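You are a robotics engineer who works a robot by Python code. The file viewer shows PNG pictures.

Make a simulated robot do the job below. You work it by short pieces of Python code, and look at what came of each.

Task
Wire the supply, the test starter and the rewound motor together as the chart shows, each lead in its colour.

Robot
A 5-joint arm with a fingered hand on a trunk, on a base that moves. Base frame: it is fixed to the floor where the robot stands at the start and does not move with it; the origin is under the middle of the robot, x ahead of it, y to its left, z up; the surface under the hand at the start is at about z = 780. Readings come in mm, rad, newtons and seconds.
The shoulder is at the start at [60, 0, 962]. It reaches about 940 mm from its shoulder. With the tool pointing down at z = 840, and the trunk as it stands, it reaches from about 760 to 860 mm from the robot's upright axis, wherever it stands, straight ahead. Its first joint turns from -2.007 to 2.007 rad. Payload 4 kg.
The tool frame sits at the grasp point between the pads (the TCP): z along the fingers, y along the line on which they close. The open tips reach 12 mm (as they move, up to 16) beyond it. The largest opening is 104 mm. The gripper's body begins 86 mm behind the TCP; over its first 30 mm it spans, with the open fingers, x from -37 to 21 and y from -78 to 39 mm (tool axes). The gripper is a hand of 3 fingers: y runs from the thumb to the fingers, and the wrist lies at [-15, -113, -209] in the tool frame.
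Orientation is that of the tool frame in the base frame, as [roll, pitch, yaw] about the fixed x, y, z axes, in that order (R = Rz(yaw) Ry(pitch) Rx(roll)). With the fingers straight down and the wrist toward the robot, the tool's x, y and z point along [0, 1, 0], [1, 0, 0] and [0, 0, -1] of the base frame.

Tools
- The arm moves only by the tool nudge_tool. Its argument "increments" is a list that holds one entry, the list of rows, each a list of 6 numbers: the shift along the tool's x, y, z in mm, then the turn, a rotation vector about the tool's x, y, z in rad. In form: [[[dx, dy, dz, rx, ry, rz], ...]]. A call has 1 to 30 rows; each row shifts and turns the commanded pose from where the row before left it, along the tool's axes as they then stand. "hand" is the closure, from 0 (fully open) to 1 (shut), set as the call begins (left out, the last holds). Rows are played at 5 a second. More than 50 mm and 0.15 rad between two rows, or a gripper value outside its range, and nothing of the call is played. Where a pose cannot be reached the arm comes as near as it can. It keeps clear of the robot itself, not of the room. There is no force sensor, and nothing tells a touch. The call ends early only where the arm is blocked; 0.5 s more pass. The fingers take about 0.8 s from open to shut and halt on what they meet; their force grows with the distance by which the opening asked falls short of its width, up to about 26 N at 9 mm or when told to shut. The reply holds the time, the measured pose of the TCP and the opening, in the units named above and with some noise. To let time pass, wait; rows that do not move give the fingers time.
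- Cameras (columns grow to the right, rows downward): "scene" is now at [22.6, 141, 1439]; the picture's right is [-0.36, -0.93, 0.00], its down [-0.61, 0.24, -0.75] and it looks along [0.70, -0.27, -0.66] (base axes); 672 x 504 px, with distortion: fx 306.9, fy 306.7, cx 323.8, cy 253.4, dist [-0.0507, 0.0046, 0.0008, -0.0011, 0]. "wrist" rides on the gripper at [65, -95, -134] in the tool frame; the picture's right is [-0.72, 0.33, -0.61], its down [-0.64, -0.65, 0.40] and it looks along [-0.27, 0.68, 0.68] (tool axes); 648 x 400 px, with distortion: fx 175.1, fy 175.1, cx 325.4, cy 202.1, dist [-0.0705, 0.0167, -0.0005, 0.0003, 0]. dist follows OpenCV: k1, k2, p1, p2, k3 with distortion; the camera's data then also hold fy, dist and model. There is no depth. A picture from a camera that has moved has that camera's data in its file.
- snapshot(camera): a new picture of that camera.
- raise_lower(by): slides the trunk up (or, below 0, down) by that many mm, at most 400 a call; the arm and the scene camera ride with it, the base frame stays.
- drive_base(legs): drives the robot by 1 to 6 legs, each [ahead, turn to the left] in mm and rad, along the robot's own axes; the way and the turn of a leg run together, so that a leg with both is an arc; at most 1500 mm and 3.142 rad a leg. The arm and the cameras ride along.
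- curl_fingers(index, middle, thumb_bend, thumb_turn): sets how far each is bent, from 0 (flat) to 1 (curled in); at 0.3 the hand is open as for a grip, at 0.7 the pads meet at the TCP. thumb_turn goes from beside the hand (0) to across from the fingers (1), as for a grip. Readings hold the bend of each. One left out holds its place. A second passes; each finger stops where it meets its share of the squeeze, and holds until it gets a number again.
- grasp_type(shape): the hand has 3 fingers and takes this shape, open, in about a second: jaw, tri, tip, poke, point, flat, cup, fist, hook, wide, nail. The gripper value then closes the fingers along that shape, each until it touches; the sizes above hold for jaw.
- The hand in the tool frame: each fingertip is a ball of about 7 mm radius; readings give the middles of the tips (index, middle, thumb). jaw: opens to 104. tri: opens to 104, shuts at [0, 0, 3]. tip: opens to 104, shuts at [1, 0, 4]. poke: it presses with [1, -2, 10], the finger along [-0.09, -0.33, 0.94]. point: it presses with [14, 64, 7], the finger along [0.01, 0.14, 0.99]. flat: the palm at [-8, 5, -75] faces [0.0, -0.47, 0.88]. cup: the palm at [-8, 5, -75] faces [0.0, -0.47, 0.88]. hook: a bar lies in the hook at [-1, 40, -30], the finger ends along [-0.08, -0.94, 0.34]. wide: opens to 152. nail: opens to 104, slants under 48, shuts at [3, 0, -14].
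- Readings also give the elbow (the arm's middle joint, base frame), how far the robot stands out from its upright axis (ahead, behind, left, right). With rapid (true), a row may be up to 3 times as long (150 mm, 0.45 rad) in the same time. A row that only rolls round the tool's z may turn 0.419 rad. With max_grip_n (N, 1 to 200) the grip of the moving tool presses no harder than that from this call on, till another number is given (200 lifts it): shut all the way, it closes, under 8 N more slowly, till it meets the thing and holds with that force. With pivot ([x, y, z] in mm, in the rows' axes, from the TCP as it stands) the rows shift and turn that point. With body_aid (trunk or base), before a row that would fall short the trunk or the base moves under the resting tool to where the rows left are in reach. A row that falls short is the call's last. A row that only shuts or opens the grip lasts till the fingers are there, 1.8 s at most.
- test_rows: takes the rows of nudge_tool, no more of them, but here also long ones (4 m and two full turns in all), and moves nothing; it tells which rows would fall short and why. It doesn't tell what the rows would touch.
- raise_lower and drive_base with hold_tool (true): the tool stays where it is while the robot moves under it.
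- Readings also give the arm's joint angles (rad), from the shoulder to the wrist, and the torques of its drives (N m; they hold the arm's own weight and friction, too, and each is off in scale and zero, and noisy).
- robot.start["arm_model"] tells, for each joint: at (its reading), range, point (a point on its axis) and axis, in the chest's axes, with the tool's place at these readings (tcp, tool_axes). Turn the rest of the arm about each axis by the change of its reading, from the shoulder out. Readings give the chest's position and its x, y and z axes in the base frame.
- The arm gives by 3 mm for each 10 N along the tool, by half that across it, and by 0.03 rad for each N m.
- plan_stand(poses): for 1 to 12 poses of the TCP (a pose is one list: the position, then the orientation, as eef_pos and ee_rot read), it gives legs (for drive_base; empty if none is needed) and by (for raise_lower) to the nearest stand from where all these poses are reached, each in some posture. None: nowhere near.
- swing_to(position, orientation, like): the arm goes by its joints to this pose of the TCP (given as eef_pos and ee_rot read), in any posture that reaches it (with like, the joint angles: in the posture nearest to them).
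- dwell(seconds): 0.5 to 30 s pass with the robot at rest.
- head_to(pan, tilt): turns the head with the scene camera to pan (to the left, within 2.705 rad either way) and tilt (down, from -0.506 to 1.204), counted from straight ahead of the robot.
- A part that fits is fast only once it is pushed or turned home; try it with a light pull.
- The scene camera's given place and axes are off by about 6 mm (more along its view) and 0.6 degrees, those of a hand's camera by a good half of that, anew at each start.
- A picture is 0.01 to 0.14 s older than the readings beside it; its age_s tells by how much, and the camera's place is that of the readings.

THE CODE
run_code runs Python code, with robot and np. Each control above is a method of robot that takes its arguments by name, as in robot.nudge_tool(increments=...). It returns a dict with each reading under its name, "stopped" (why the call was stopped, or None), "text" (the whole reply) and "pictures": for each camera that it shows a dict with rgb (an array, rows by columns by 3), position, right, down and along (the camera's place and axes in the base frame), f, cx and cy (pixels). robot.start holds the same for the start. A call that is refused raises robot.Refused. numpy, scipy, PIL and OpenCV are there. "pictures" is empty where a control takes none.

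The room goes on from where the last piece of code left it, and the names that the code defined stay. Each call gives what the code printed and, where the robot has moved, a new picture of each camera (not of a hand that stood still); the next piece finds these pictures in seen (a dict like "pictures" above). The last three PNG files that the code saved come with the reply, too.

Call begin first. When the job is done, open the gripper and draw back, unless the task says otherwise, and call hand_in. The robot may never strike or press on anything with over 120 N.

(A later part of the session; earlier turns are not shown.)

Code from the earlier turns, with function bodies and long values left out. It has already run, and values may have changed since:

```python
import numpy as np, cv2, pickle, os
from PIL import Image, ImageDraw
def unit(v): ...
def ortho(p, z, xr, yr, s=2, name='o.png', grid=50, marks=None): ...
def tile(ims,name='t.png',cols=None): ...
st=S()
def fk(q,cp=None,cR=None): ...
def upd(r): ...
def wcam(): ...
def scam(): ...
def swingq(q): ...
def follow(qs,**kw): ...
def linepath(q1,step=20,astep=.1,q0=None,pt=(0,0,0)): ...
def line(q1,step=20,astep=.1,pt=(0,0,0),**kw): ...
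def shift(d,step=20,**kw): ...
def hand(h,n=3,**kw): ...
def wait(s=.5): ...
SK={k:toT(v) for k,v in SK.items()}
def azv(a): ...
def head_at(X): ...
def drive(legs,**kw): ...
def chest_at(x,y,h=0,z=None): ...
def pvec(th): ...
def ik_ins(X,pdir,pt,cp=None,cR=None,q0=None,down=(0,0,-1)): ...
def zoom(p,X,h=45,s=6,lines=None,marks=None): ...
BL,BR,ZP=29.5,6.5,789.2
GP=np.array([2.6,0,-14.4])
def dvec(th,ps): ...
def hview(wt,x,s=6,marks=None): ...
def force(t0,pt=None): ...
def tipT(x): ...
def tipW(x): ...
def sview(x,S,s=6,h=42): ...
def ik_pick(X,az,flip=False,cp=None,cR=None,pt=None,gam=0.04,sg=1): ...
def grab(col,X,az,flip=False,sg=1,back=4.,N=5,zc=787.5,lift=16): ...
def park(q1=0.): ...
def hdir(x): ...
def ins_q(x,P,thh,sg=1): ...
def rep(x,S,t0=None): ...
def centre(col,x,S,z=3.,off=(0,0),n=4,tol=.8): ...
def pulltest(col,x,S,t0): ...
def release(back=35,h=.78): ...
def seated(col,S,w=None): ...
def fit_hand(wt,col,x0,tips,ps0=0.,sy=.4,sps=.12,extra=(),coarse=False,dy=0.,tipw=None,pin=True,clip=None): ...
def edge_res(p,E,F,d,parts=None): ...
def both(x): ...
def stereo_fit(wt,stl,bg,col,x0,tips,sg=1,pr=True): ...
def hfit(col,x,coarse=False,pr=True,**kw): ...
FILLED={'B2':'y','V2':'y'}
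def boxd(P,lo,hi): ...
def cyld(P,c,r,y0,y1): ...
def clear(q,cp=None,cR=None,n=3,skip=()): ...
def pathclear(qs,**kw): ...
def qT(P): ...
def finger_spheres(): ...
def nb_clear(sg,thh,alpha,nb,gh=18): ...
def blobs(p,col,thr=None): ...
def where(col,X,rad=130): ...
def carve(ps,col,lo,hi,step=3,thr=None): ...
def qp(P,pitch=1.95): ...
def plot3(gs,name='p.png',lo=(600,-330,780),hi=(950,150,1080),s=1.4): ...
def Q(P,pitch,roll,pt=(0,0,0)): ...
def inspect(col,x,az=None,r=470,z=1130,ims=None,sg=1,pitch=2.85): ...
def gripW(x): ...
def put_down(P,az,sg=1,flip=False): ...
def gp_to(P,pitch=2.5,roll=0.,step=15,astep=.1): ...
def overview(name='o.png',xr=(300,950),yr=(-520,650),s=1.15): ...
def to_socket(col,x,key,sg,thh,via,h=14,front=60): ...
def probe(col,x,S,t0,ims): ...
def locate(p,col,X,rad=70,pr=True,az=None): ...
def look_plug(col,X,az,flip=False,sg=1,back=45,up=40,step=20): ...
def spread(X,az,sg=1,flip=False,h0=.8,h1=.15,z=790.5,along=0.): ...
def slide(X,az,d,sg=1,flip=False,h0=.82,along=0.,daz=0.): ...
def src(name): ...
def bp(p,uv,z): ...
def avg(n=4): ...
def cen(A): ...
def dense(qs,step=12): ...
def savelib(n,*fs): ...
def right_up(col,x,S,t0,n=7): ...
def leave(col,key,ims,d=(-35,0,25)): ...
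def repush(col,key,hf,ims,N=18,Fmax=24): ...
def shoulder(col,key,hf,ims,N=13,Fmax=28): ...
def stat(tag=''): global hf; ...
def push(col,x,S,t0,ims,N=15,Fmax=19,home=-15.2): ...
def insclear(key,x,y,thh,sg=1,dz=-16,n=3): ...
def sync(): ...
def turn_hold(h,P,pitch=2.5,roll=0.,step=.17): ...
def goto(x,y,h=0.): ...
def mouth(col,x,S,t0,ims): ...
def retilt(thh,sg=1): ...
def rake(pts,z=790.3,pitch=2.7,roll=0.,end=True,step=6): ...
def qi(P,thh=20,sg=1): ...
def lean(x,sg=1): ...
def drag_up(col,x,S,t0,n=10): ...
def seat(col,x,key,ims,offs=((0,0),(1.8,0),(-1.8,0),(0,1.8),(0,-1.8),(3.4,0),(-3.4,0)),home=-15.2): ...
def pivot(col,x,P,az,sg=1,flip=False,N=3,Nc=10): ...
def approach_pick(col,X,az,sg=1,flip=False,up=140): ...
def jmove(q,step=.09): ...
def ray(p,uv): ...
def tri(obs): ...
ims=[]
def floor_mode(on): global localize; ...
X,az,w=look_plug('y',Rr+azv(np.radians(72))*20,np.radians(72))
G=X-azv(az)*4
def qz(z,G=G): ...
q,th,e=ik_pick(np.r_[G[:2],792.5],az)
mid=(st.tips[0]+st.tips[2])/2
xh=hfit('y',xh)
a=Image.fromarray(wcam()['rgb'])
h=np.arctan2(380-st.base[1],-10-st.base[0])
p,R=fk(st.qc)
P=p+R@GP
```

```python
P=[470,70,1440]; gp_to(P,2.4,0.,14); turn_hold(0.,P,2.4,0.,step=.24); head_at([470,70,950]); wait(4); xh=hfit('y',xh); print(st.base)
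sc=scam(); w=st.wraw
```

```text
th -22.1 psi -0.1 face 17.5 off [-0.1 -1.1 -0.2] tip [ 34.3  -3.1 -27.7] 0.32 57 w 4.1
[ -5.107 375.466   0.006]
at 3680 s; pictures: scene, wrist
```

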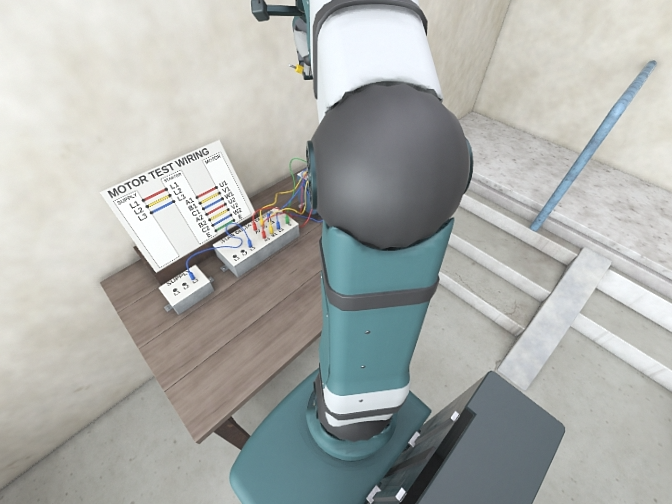

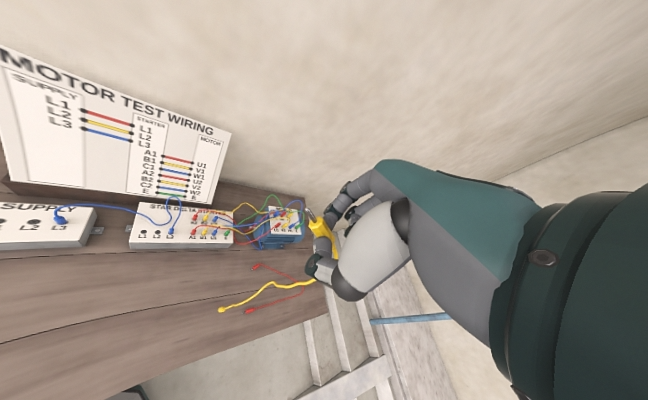

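```python
B=bp(w,(221,310),905.); p,R=fk(st.qc); G=p+R@GP; off=(B-G)[:2]; print(B.round(),off.round())
P0=np.array([435,10])-off; print(P0)
gp_to([P0[0],P0[1],1440],2.4,0.,12); wait(3); gp_to([P0[0],P0[1],1350],2.4,0.,12); gp_to([P0[0],P0[1]+40,1335],2.4,0.,10)
for P,dz in [([P0[0]+5,P0[1]+100,1335],67),([P0[0]+10,P0[1]+165,1268],67),([P0[0]+15,P0[1]+225,1201],68),([505,P0[1]+285,1133],68)]:
    gp_to(P,2.4,0.,14); upd(robot.raise_lower(by=-dz))
print(st.cp,fk(st.qc)[0],st.w)
gp_to([515,420,980],2.45,0.,14); gp_to([525,480,880],2.45,0.,12); head_at([480,250,790]); wait(); xh=hfit('y',xh)
```

```text
[437.  21. 905.] [-33. -49.]
[468.179  58.916]
[ -9.416 375.734 969.1  ] [ 506.234  339.684 1053.266] 4.2
th -21.5 psi -0.0 face 18.1 off [-0.6 -0.9 -1.5] tip [ 34.7  -3.5 -28.3] 0.1 59 w 4.2
at 3711 s; pictures: scene, wrist
```

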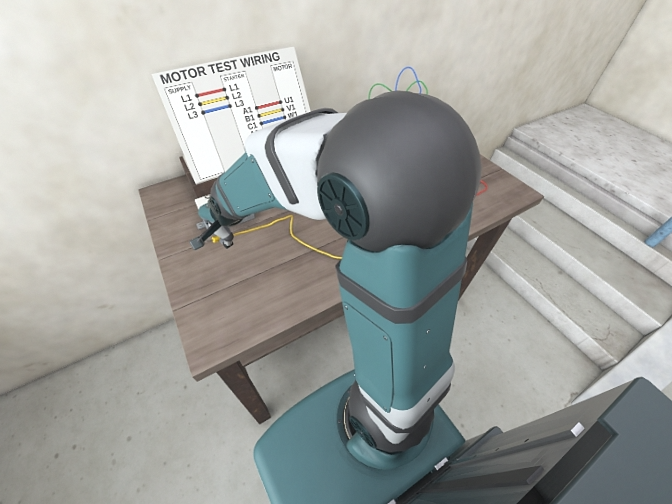

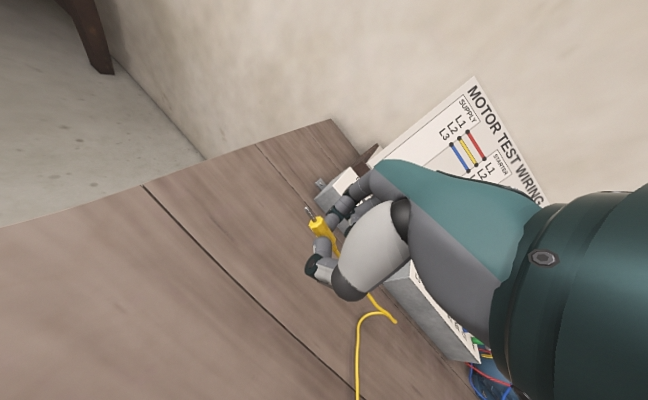

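```python
put_down([530,505],np.radians(90),1,False)
X,az,w=look_plug('y',np.array([530,509,ZP]),np.radians(88))
q,th,e=ik_pick(np.r_[X[:2],790],az); print(np.degrees(th).round(),e,clear(q))
ortho(w,789,(420,650),(380,650),3,'o.png',marks=[X]);
for thh in (21,27,30): print(thh,insclear('sL2',st.base[0],st.base[1],thh))
```

```text
down [ 1.6  0.5 -1.4]
plug [527.6 510.3] 95.0 rms 0.042 others []
7.0 0.0005705073078815354 [(27, 'thenar2', 'table'), (89, 'palm4', 'supply'), (168, 'palm4', 'plugsL3')]
21 (6, 0, [(11, 'thIP', 'plugsL3'), (12, 'thIP', 'supply'), (40, 'cam', 'table')])
27 (5, 0, [(12, 'thIP', 'plugsL3'), (13, 'iDIP', 'supply'), (55, 'cam', 'table')])
30 (5, 0, [(12, 'thIP', 'plugsL3'), (13, 'iDIP', 'supply'), (62, 'cam', 'table')])
at 3721 s; pictures: scene, wrist, o.png
```

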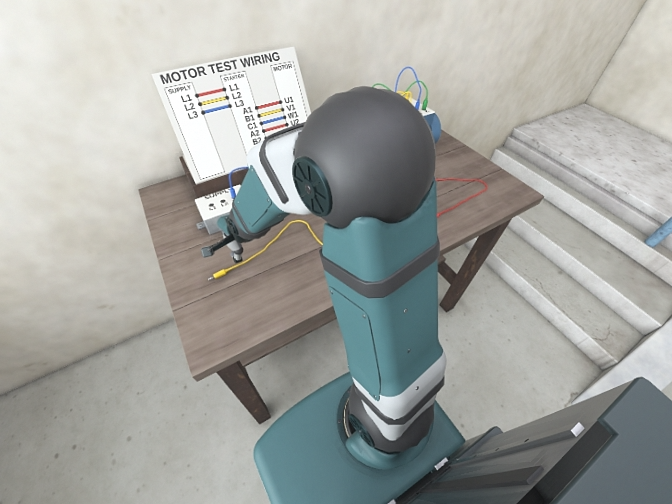

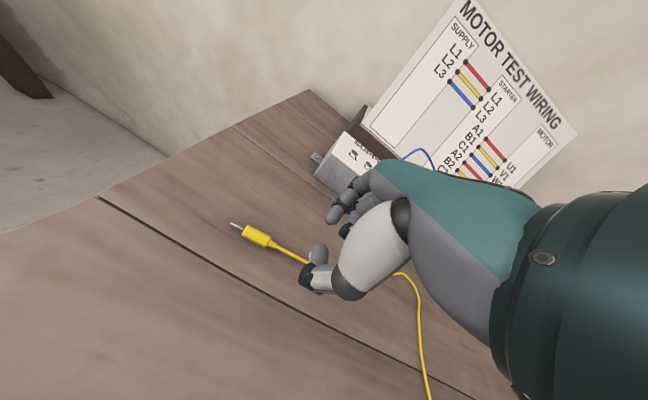

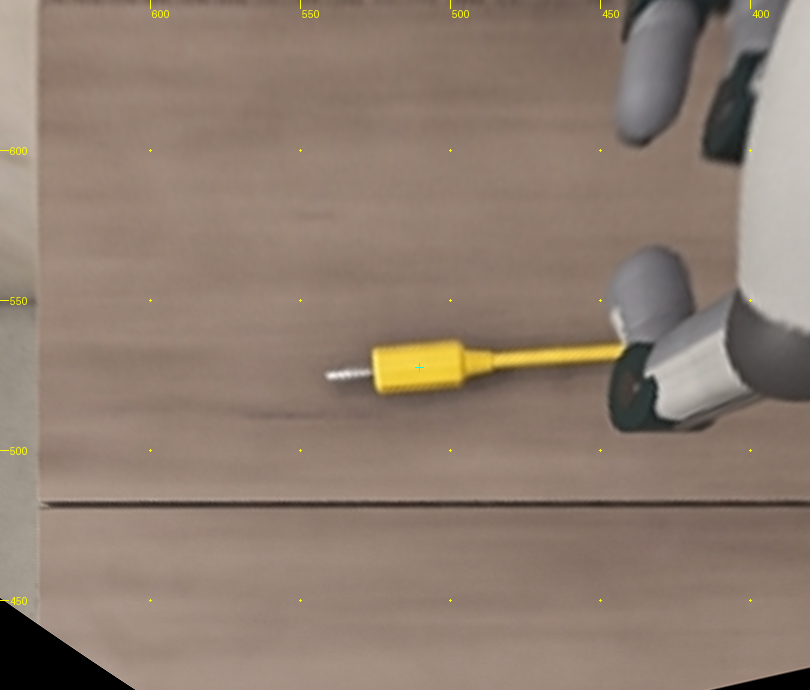

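```python
xh=grab('y',X,az-np.radians(6),False,1)
assert xh is not None
hand(1.0,2,max_grip_n=10); shift([0,0,60],12); ims=[]
xh=inspect('y',xh,np.radians(0),r=490,z=1000,ims=ims,sg=1); print(st.w); tile(ims,'a.png')
```

```text
tilt 11 at [ 1.5 -2.4 25.7] F [ 0.5  0.1 -0.4] 433
 at [ 1.3 -2.2 24.1] F [ 0.6  0.6 -0.5]
EMPTY 0.0
Traceback (most recent call last):
  File "code301", line 2, in <module>
    assert xh is not None
           ^^^^^^^^^^^^^^
AssertionError
at 3730 s; pictures: scene, wrist
```

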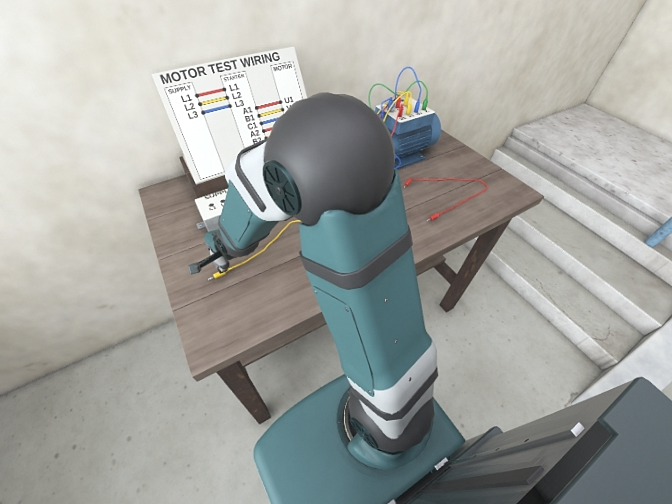

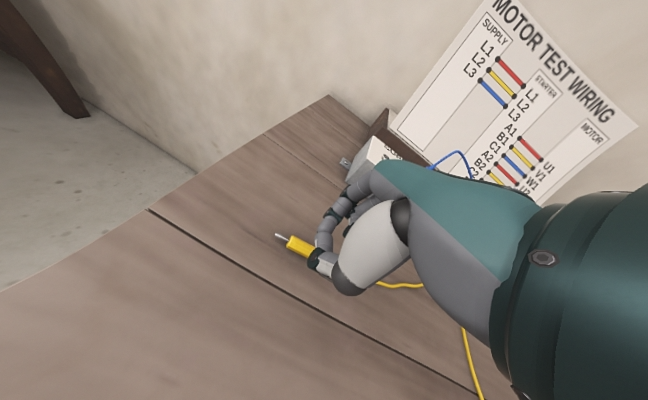

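```python
print(st.q.round(3),st.qc.round(3),(st.p-fk(st.qc)[0]).round(1),st.cp,st.r['trunk travel left (down, up)']); print(st.r['text'][:700])
```

```text
[-0.211  0.288  2.246 -0.105  0.269] [-0.216  0.35   2.262 -0.179  0.299] [ 4.  -1.6 27.1] [ -9.433 375.832 969.1  ] [-477.0, 513.0]
time_s: 3730.3
eef_pos: [609.8, 407.6, 814.5]
ee_rot: [3.091, -0.173, 1.41]
width: 0.0
shape: nail
bend: [0.76, 0.99, 0.5, 1.0]
fingertips: [[4.7, 3.4, -14.4], [-7.7, -2.8, -57.2], [3.2, -8.1, -15.3]]
joint angles: [-0.211, 0.288, 0.0, 2.246, 0.0, -0.105, 0.269]
joint torques: [-0.3, -11.75, 0.69, -5.44, -0.01, -0.79, 0.02]
elbow: [247.6, 362.9, 1276.6]
trunk travel left (down, up): [-477.0, 513.0]
robot x, y, heading: [59.2, 370.5, -0.166]
stands out: [587.0, 286.0, 326.0, 326.0]
chest position: [55.0, 371.6, 969.1]
chest axes: [[0.9859, -0.1675, 0.0], [0.1675, 0.9859, -0.0001], [0.0, 0.0001, 1.0]]
head pan, tilt: [-0.522, 0.88]
at 3730 s; pictures: none, as the robot has not moved
```

```python
hand(.76,4); shift([0,0,40],12)
q,th,e=ik_pick(X-azv(az)*45+[0,0,120],az); swingq(q); wait(); print('offset',(st.p-fk(st.qc)[0]).round(1))
_follow0=follow
def follow(qs,**kw):
    r=_follow0(qs,**kw); d=st.p-fk(st.qc)[0]
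    if np.linalg.norm(d)>13: print('OFFSET',d.round(1))
    return r
X,az,w=look_plug('y',X,az); print('offset',(st.p-fk(st.qc)[0]).round(1))
xh=grab('y',X,az-np.radians(6),False,1)
assert xh is not None
hand(1.0,2,max_grip_n=10); shift([0,0,60],12); ims=[]
xh=inspect('y',xh,np.radians(0),r=490,z=1000,ims=ims,sg=1); print(st.w); tile(ims,'a.png')
```

```text
offset [ 0.3 -0.   0.6]
plug [527.5 510.1] 95.0 rms 0.041 others []
offset [ 0.   0.2 -0.7]
tilt 11 at [-0.8 -0.6 -1.4] F [-0.1  0.8  2.3] 468
th 18.8 psi -0.0 face 19.2 off [ 0.1 -1.  -0.3] tip [36.3 -3.  -3. ] 0.22 64 w 8.6
stereo th 3.3 psi -4.8 face 19.2 off [-0.2 -1.   1.3] tip [ 38.1  -5.3 -10.7] res 14.0 159
 landmarks 486 75 roll -0.1
6.0
at 3753 s; pictures: scene, wrist, a.png
```

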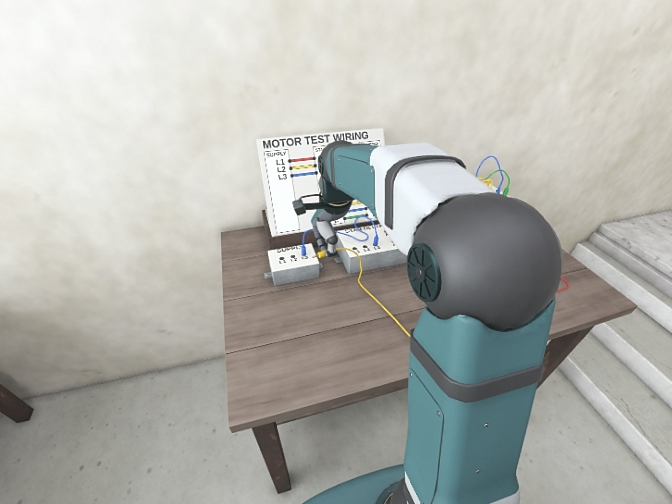

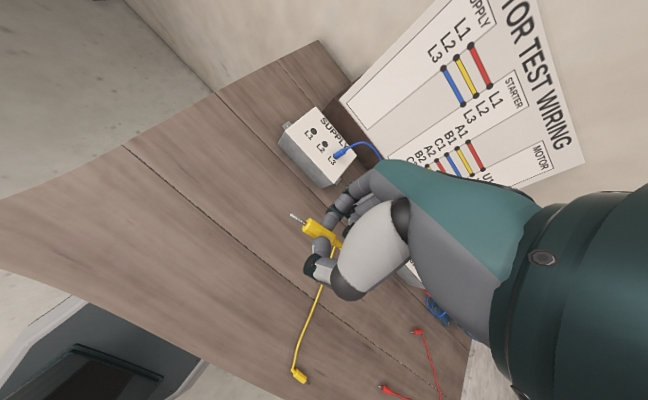

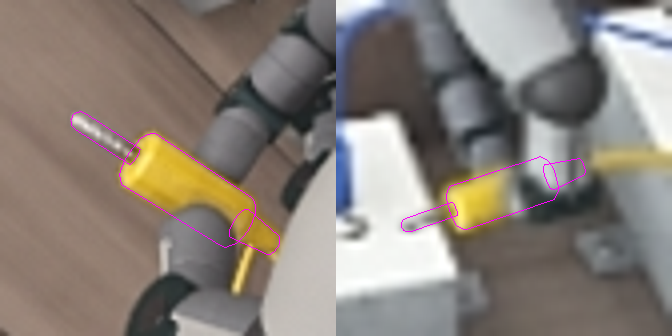

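```python
xh=to_socket('y',xh,'sL2',1,21,[615,425,920]); print(st.w); S=SK['sL2']
ims=[sview(xh,S,5)]; tile(ims,'a.png')
def enter(col,x,key,ims,offs):
    S=SK[key]
    for o in offs:
        x=centre(col,x,S,z=4,off=o,n=3); t0=st.tau.copy(); st.t0=t0
        for i in range(7):
            shift([0,0,-1.7]); x=hfit(col,x,pr=False); T=rep(x,S,t0); F=force(t0)
            if T[2]<-3.8 or F[2]>3.2: break
        if np.linalg.norm(lean(x))>4: x=drag_up(col,x,S,t0)
        for i in range(3):
            if tipW(x)[2]-S[2]<-3.5 or force(t0)[2]>4: break
            shift([0,0,-1.3]); x=hfit(col,x,pr=False); rep(x,S,t0)
        if tipW(x)[2]-S[2]<-2.6: ims.append(sview(x,S,4)); return x,True
        print('not in with',o); ims.append(sview(x,S,4)); shift([0,0,8],4); wait(); x=hfit(col,x,pr=False)
        if st.w<1.5: break
    return x,False
```

```text
clear (90, 'thIP', 'table')
th -9.4 psi -4.8 face 19.4 off [ 0.1 -1.   1.1] tip [ 38.2  -5.3 -18.8] 0.12 64 w 6.2
clear (45, 'iDIP', 'supply')
clear (3, 'thIP', 'plugsL3') final [(-6, 'thIP', 'plugsL3'), (9, 'thIP', 'supply'), (36, 'cam', 'table')]
th -8.2 psi -4.8 face 19.4 off [ 0.  -1.3  1.1] tip [ 37.9  -5.3 -18.7] 0.12 62 w 6.6
 tip [-0.2 -1.1 16.1] dir [-0.45  0.2 ] th -8 F None w 6.6 nl 232 fit 0.12/62
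6.6
at 3763 s; pictures: scene, wrist, a.png
```

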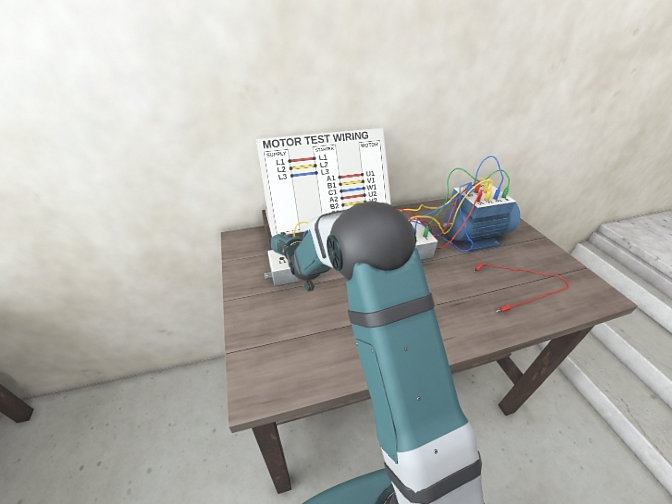

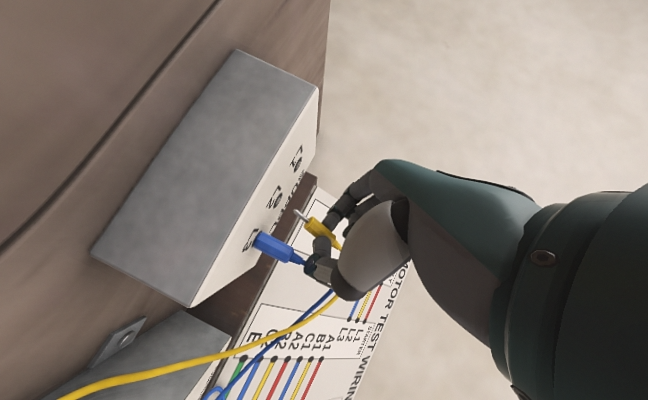

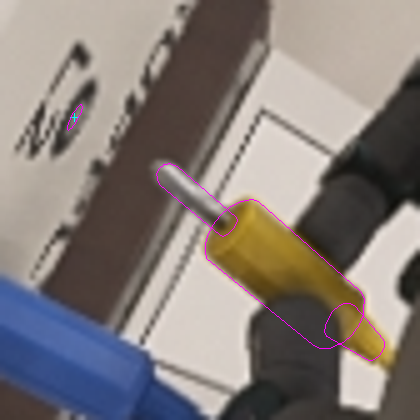

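```python
for thh in (21,17,14,10,6):
    q=ins_q(xh,S+[1,0,-3],thh,1); print(thh,clear(q))
```

```text
21 [(-4, 'thIP', 'plugsL3'), (22, 'thIP', 'supply'), (49, 'cam', 'table')]
17 [(-2, 'thIP', 'plugsL3'), (22, 'thIP', 'supply'), (40, 'cam', 'table')]
14 [(-1, 'thIP', 'plugsL3'), (23, 'thenar2', 'supply'), (34, 'cam', 'table')]
10 [(1, 'thIP', 'plugsL3'), (21, 'thenar', 'supply'), (25, 'cam', 'table')]
6 [(3, 'thIP', 'plugsL3'), (16, 'cam', 'table'), (18, 'thenar', 'supply')]
at 3763 s; pictures: none, as the robot has not moved
```

```python
def ins_qk(x,P,thh,k,cp=None,cR=None):
    d=unit(pvec(np.radians(thh))+np.array([0,np.tan(np.radians(k)),0])); q,e=ik_ins(np.array(P,float),d,tipT(x),cp,cR); assert e<1,(q,e); return q
for thh in (21,15):
    for k in (-12,-6,0,6,12):
        q=ins_qk(xh,S+[1,0,-3],thh,k); R=fk(q)[1]; print(thh,k,(R@dvec(xh[3],xh[4])).round(2),clear(q))
for y in (450,520,580):
    cp,cR=chest_at(-20,y); q=ins_qk(xh,S+[1,0,-3],21,0,cp,cR); print(y,clear(q,cp,cR))
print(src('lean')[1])
```

```text
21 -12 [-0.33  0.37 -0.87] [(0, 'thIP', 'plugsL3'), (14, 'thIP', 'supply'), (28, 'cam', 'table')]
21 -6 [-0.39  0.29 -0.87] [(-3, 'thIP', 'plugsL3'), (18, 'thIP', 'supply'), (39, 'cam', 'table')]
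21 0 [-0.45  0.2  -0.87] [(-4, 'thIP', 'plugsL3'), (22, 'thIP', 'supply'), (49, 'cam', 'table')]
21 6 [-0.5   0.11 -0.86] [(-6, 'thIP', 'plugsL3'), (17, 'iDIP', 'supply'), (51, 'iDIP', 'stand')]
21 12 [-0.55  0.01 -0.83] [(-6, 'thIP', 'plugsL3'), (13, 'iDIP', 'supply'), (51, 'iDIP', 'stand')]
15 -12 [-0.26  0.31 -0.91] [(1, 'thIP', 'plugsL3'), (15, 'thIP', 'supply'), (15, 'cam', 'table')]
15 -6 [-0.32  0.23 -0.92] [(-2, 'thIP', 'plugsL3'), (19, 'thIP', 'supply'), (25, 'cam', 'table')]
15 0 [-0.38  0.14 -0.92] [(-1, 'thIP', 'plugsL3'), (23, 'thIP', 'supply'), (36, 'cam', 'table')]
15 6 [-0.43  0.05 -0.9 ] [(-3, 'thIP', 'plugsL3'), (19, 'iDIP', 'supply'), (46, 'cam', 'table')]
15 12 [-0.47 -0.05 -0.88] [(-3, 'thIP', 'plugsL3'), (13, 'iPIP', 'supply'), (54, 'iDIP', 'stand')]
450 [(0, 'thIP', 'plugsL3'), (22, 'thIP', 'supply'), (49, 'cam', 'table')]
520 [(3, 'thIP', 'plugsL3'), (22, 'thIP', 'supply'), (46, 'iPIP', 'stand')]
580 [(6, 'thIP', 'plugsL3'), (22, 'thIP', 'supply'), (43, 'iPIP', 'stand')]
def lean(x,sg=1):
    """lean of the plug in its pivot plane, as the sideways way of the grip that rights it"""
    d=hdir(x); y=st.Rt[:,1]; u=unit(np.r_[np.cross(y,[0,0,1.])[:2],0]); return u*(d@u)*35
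at 3763 s; pictures: none, as the robot has not moved
```

```python
line(ins_q(xh,S+[0,1,14],13,1),5,.04,pt=GP); wait(); xh=hfit('y',xh); rep(xh,S); ims=[sview(xh,S,4)]
xh,inn=enter('y',xh,'sL2',ims,((1.0,0),)); print(inn); tile(ims,'a.png')
```

```text
th -8.8 psi -4.8 face 19.5 off [ 0.1 -1.3  1.1] tip [ 37.9  -5.3 -19. ] 0.17 63 w 6.6
 tip [-0.1 -0.4 16.1] dir [-0.36  0.13] th -9 F None w 6.6 nl 196 fit 0.17/63
 tip [1.3 0.2 4. ] dir [-0.35  0.12] th -8 F None w 6.6 nl 145 fit 0.14/62
 tip [1.1 0.3 3. ] dir [-0.35  0.12] th -8 F [-2.6 -0.3  1.4] w 6.6 nl 147 fit 0.14/61
 tip [1.7 0.1 1.9] dir [-0.35  0.12] th -8 F [-2.  -0.3  1.7] w 6.6 nl 149 fit 0.20/61
 tip [1.2 0.6 1.9] dir [-0.36  0.13] th -9 F [-0.3 -0.6  4.2] w 6.5 nl 146 fit 0.16/60
 tip [1.7 0.2 1.8] dir [-0.32  0.1 ] th -6 F [ 1.3 -0.3  4.7] w 5.6 nl 140 fit 0.13/60
 tip [1.9 0.5 1.4] dir [-0.25  0.06] th -1 F [-0.9 -0.8  5.1] w 5.6 nl 134 fit 0.13/60
 tip [-0.7  1.3 -0.3] dir [-0.25  0.06] th -1 F [-0.8 -1.2  2.1] w 5.5 nl 134 fit 0.16/60
 tip [0.5 1.1 0.2] dir [-0.17  0.01] th 4 F [ 1.2 -0.4  2.7] w 5.5 nl 125 fit 0.09/58
 tip [ 1.6  0.1 -2.3] dir [-0.07 -0.05] th 11 F [ 0.6 -1.7  0.9] w 5.1 nl 119 fit 0.13/61
 tip [ 1.9  0.1 -2.5] dir [-0.07 -0.05] th 11 F [-0.8 -1.1  2.6] w 5.1 nl 120 fit 0.09/61
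 tip [ 1.8 -0.  -2.7] dir [-0.07 -0.05] th 11 F [-1.3 -1.1  4.1] w 5.1 nl 118 fit 0.08/60
True
at 3773 s; pictures: scene, wrist, a.png
```

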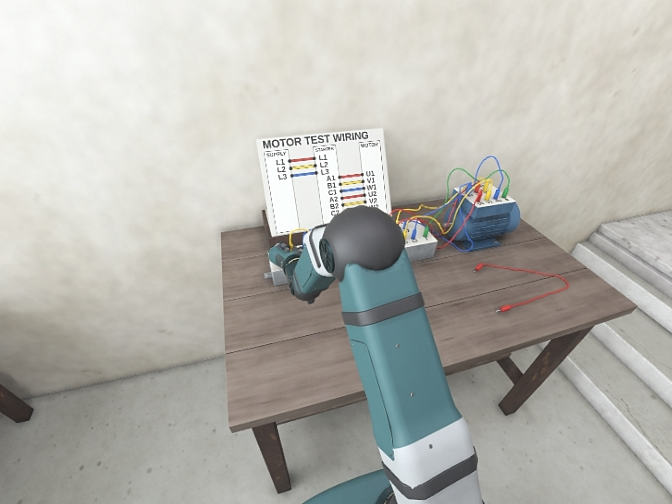

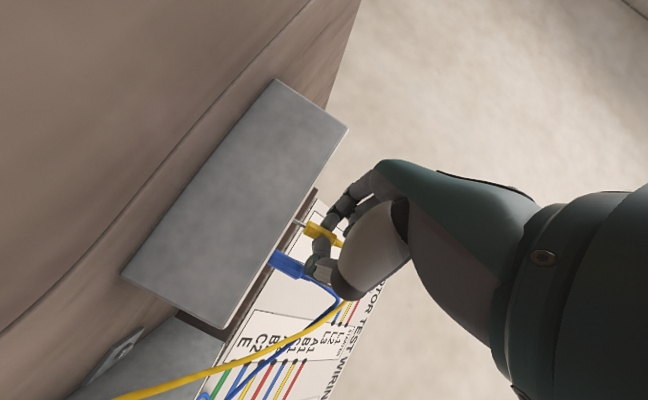

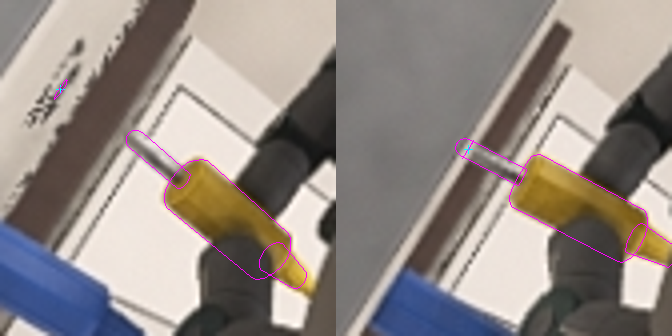

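```python
t0=st.t0
for i in range(3):
    lat=(S-gripW(xh))[:2]; lat=lat*min(.6,2/max(np.linalg.norm(lat),1e-6)); shift([lat[0],lat[1],-1.0]); xh=hfit('y',xh,pr=False); T=rep(xh,S,t0)
    if T[2]<-5 or force(t0)[2]>6: break
print(tipW(xh)-S)
if T[2]<-3.6:
    for thh in (18,22,26):
        retilt(thh); xh=hfit('y',xh,pr=False); rep(xh,S,t0)
sview(xh,S,5).save('a.png')
```

```text
tip [-0.7  0.1 -3.9] dir [-0.08 -0.04] th 10 F [ 1.  -1.1  3.2] w 4.6 nl 119 fit 0.06/60
 tip [-2.2 -0.1 -4.5] dir [-0.1  -0.03] th 9 F [ 0.1 -0.5  4.9] w 4.6 nl 120 fit 0.09/59
 tip [-4.3  0.  -5.8] dir [-0.13 -0.01] th 7 F [-0.5 -0.7  4.1] w 4.5 nl 119 fit 0.13/57
[-4.314  0.023 -5.753]
 tip [-5.4 -0.5 -7.1] dir [-0.17  0.01] th 9 F [-0.9 -0.5  2.3] w 5.4 nl 129 fit 0.10/61
 tip [-5.6 -0.2 -7.1] dir [-0.18  0.02] th 13 F [-1.6 -0.9  2.5] w 5.3 nl 159 fit 0.11/61
 tip [-5.7  0.3 -7.1] dir [-0.19  0.03] th 16 F [-2.7 -0.6  2.4] w 5.3 nl 187 fit 0.11/60
at 3779 s; pictures: scene, wrist, a.png
```

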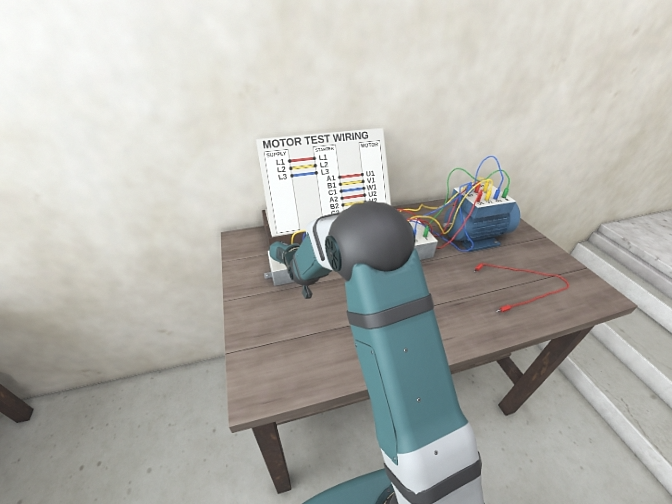

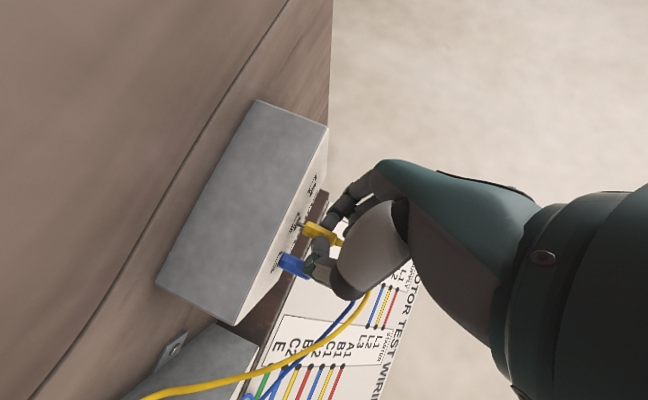

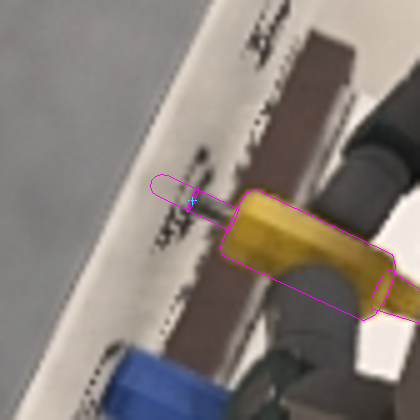

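```python
ims=[]; shift([-1.5,.5,0]); xh,ok=push('y',xh,S,t0,ims,home=-14.8); print(ok)
if ok: print('holds',pulltest('y',xh,S,t0))
tile(ims,'a.png')
```

```text
tip [-6.3  0.  -7.5] dir [-0.15  0.  ] th 19 F [-2.3 -0.3  3.8] w 5.2 nl 174 fit 0.15/59
 tip [-6.3 -0.3 -8.2] dir [-0.12 -0.01] th 20 F [-2.1  0.9  6.9] w 5.7 nl 168 fit 0.16/59
 tip [-6.1 -0.3 -8.4] dir [-0.12 -0.01] th 20 F [-1.2 -0.8  9.5] w 5.4 nl 169 fit 0.14/59
 tip [-6.2  0.2 -8.4] dir [-0.12 -0.01] th 20 F [-0.8 -1.4 12.6] w 5.4 nl 160 fit 0.17/55
 tip [-5.8 -0.2 -9.1] dir [-0.12 -0.01] th 21 F [-0.6 -0.  14.7] w 5.6 nl 155 fit 0.19/53
 tip [-5.7 -0.2 -9.2] dir [-0.12 -0.01] th 21 F [-0.1 -0.7 16. ] w 5.7 nl 156 fit 0.11/50
 tip [-5.4 -0.2 -9.8] dir [-0.12 -0.01] th 21 F [ 0.1 -0.4 15.1] w 5.7 nl 150 fit 0.08/46
 tip [ -5.2  -0.4 -10.8] dir [-0.12 -0.01] th 20 F [-0.  -0.2 16.7] w 5.7 nl 144 fit 0.13/42
 tip [ -4.9  -0.5 -11.1] dir [-0.11 -0.01] th 21 F [ 4.3 -2.7 12.4] w 5.6 nl 143 fit 0.11/43
 tip [ -4.7  -0.1 -13. ] dir [-0.12 -0.02] th 21 F [-0.2 -3.  13. ] w 5.4 nl 142 fit 0.13/42
 tip [ -5.1  -0.3 -14.7] dir [-0.14 -0.  ] th 19 F [ 2.1  1.9 13.1] w 5.4 nl 141 fit 0.13/41
 tip [ -5.3   0.1 -15. ] dir [-0.14  0.  ] th 19 F [ 0.8 -0.9 14.9] w 5.4 nl 143 fit 0.12/42
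True
 tip [ -5.6  -0.2 -14.2] dir [-0.18  0.02] th 17 F [ 0.9  1.4 -2.3] w 4.7 nl 150 fit 0.15/47
holds False
at 3789 s; pictures: scene, wrist, a.png
```

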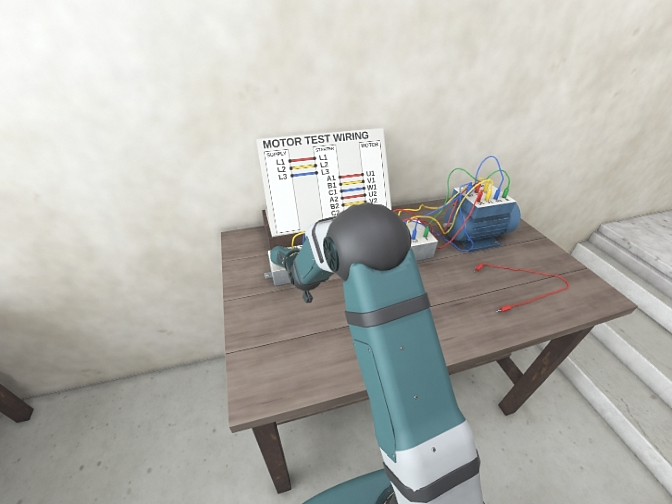

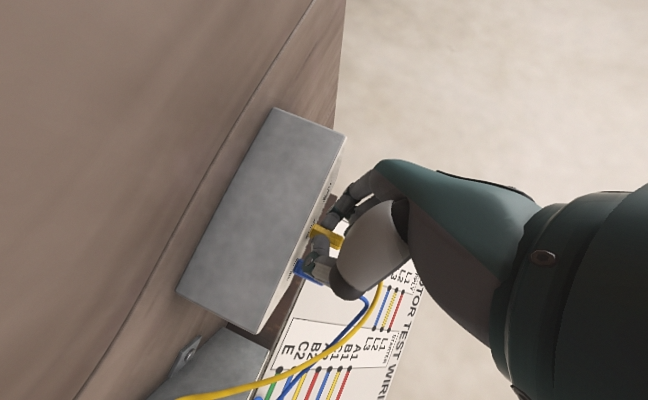

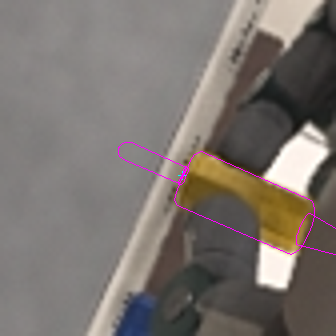

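```python
ims=[]; release(); st.ps=None; shift([-12,8,22],10); wait(); dz,im=seated('y',S); dzb,imb=seated('b',SK['sL3']); print(dz,dzb); ims+=[im,imb,zoom(st.wl,S+[0,-17,15],36,8)]; tile(ims,'a.png')
```

```text
0.19446142801345132 0.3773889426531119
at 3794 s; pictures: scene, wrist, a.png
```

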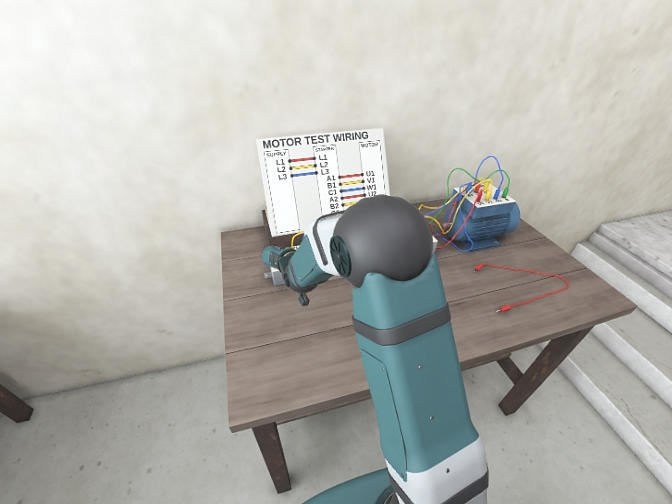

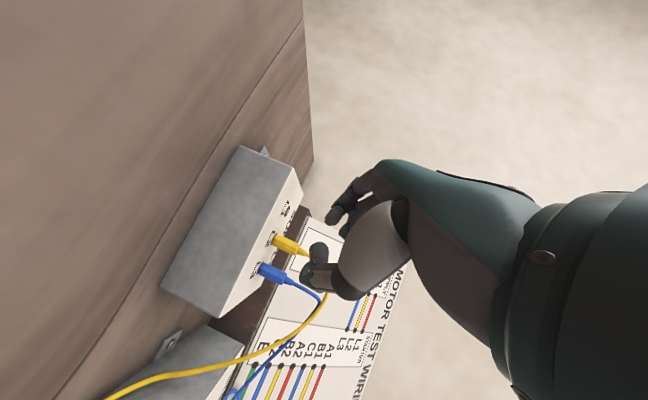

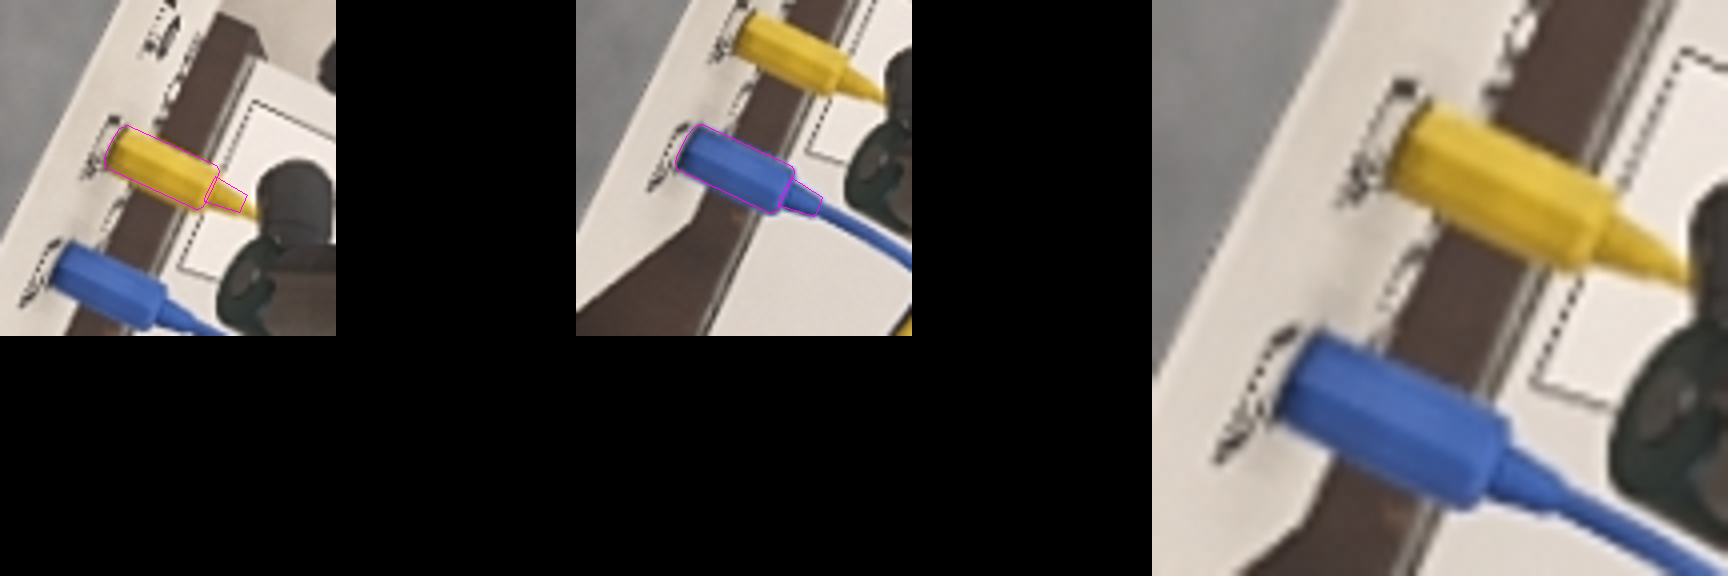

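```python
FILLED['sL2']='y'; shift([-70,10,70],20); gp_to([520,400,1050],2.4,-.3,20); park(-.6); head_at([520,200,790]); wait(); overview('o.png',(300,850),(-300,600),1.4);
for x,y in [(20,200),(20,260),(20,320),(-9,375)]:
    print((x,y),insclear('tL2',x,y,21))
```

```text
(20, 200) (2, 0, [(12, 'thIP', 'starter'), (13, 'thIP', 'plugtL3'), (50, 'cam', 'table')])
(20, 260) (-3, 0, [(12, 'thIP', 'starter'), (17, 'thIP', 'plugtL3'), (50, 'cam', 'table')])
(20, 320) (-8, 0, [(12, 'thIP', 'starter'), (20, 'thIP', 'plugtL3'), (50, 'cam', 'table')])
(-9, 375) (-12, 0, [(12, 'thIP', 'starter'), (22, 'thIP', 'plugtL3'), (50, 'cam', 'table')])
at 3802 s; pictures: scene, wrist, o.png
```

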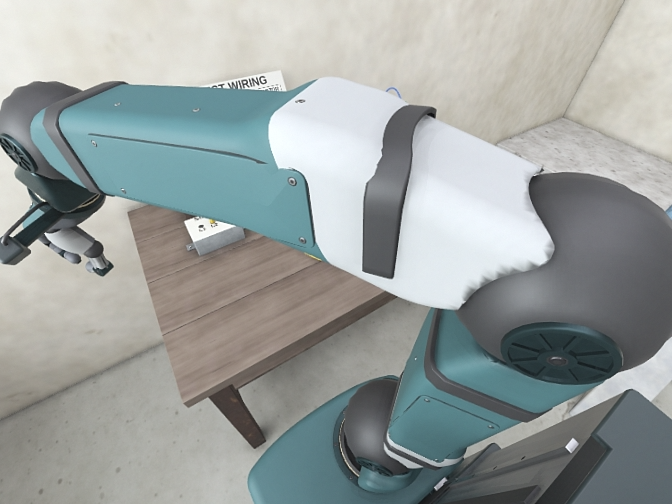

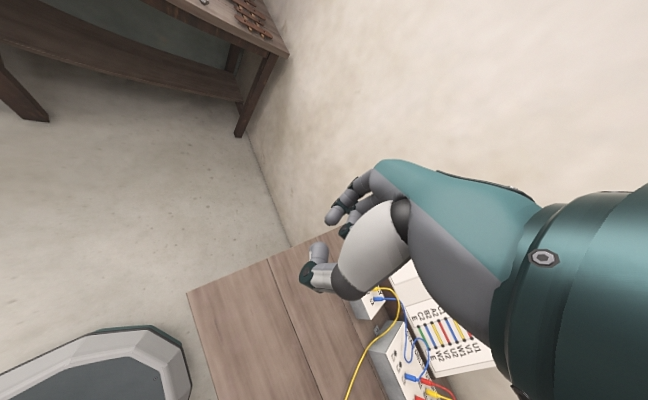

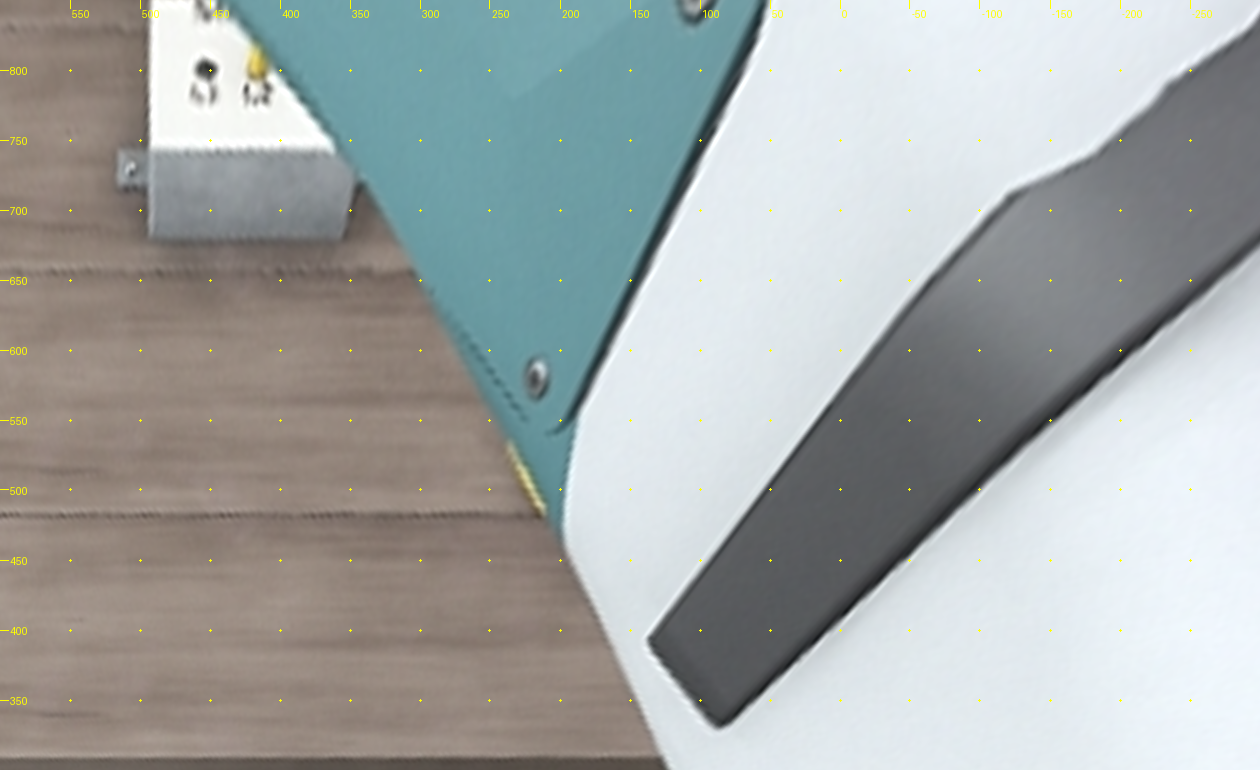

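```python
park(1.5); head_at([520,250,790]); wait(); overview('o.png',(300,850),(-300,600),1.4);
```

```text
at 3808 s; pictures: scene, wrist, o.png
```

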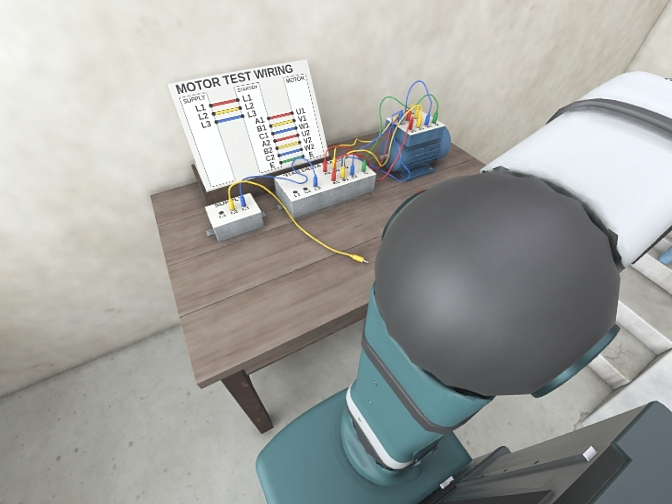

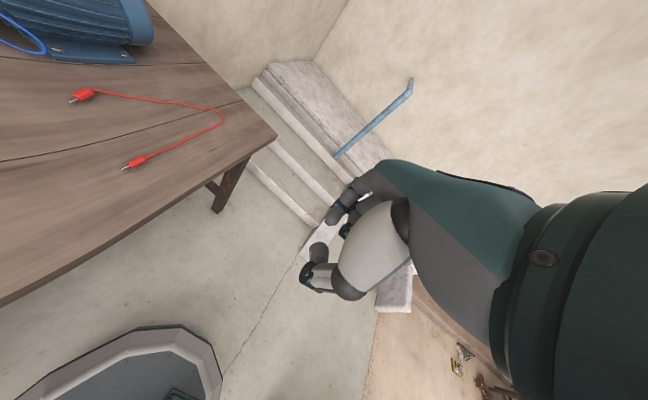

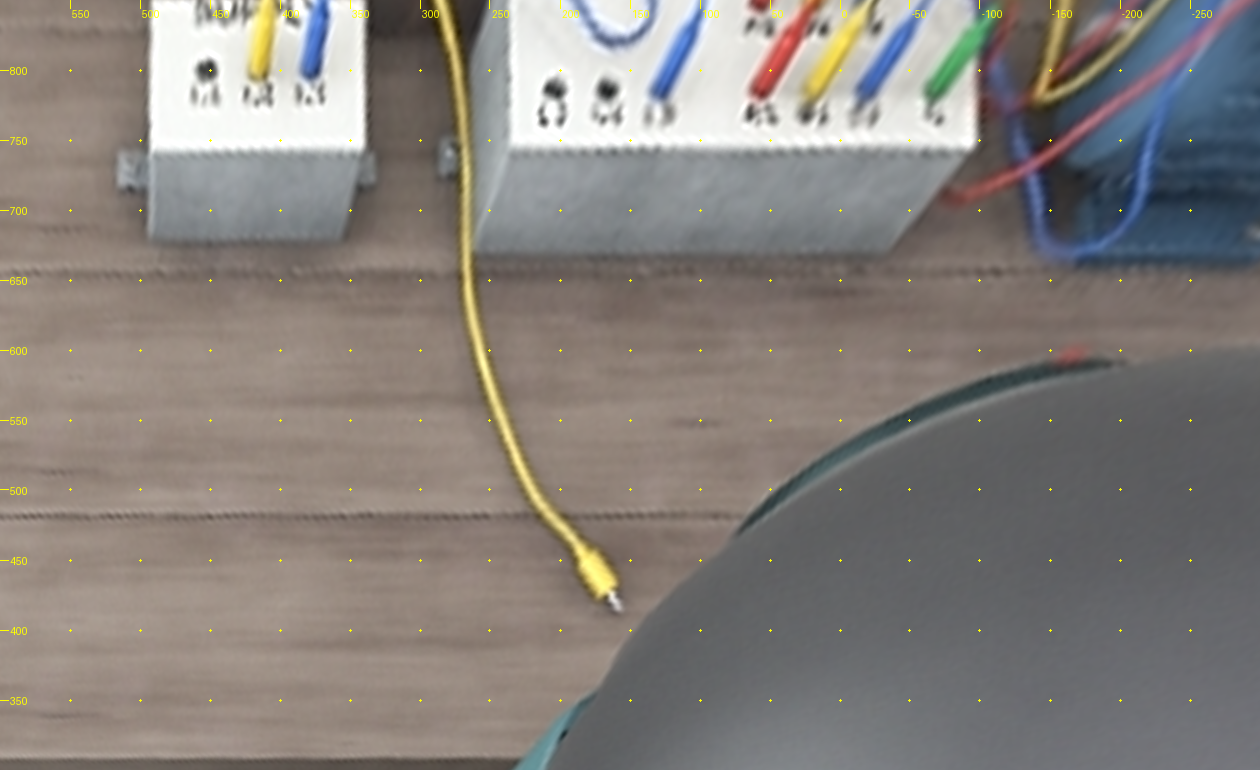

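```python
X,az,e=locate(st.sc,'y',[438,175,ZP],25,az=np.radians(-147))
for dx in (0,40):
    cp,cR=chest_at(st.base[0]+dx,st.base[1],st.base[2])
    for P in (np.r_[X[:2],790],X-azv(az)*45+[0,0,40],X-azv(az)*45+[0,0,80]):
        q,th,e=ik_pick(P,az,True,cp,cR); print(dx,q.round(2),np.degrees(th).round(),round(e,1),clear(q,cp,cR,n=2))
```

```text
plug [438.6 175.7] -145.9 rms 0.087 others []
0 [ 0.41  0.93  1.32  1.73 -2.4 ] 30.0 0.0 [(22, 'thenar2', 'table'), (64, 'wrist', 'starter')]
0 [ 0.33  0.99  1.11  1.95 -2.28] 37.0 0.0 [(43, 'wrist', 'plugtL3'), (58, 'palm4', 'table')]
0 [ 0.33  0.92  1.13  1.99 -2.29] 36.0 3.9 [(82, 'wrist', 'plugtL3'), (90, 'thIP', 'table')]
40 [ 0.45  0.81  1.53  1.62 -2.46] 27.0 0.0 [(22, 'thenar2', 'table'), (73, 'wrist', 'starter')]
40 [ 0.36  0.86  1.36  1.81 -2.32] 34.0 0.0 [(50, 'wrist', 'plugtL3'), (59, 'palm4', 'table')]
40 [ 0.36  0.8   1.34  1.88 -2.32] 34.0 0.0 [(84, 'w1', 'plugtL3'), (90, 'thIP', 'table')]
at 3808 s; pictures: none, as the robot has not moved
```

```python
park(0.45); drive([[40,0]]); park(0.45); print(st.base)
gp_to([450,190,1030],2.85,-.9,25); gp_to([450,190,960],3.5,-2.0,25)
q,th,e=ik_pick(X-azv(az)*45+[0,0,80],az,True); print(q.round(2),np.degrees(th),e,pathclear(linepath(q),skip=('table',)))
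assert e<1; line(q,15); st.ps=None
X,az,w=look_plug('y',X,az,True,1); print('offset',(st.p-fk(st.qc)[0]).round(1))
xh=grab('y',X,az+np.radians(3),True,1)
assert xh is not None
hand(1.0,2,max_grip_n=10); shift([0,0,60],12); ims=[]
gp_to([465,185,930],3.5,-2.0,15); gp_to([500,180,1000],2.85,-.9,15)
xh=inspect('y',xh,np.radians(-22),r=460,z=1030,ims=ims,sg=1); print(st.w); tile(ims,'a.png')
```

```text
[ 32.345 377.803   0.002]
[ 0.36  0.81  1.32  1.89 -2.33] 34.280523761796424 0.0003436263473041513 (84, 'w1', 'plugtL3')
plug [439.5 174.9] -145.2 rms 0.067 others []
offset [ 0.7 -0.5 -0.8]
tilt 24 at [-0.1 -0.2 -0.7] F [ 1.3 -1.5  5.1] None
th 23.9 psi -0.0 face 17.9 off [-0.1 -0.9  0.2] tip [33.8 -2.5  0. ] 0.15 62 w 7.6
stereo th 25.8 psi -2.9 face 17.5 off [-0.7 -0.7  1.5] tip [33.2 -4.2  2. ] res 11.7 162
 landmarks 397 199 roll -0.1
6.8
at 3846 s; pictures: scene, wrist, a.png
```

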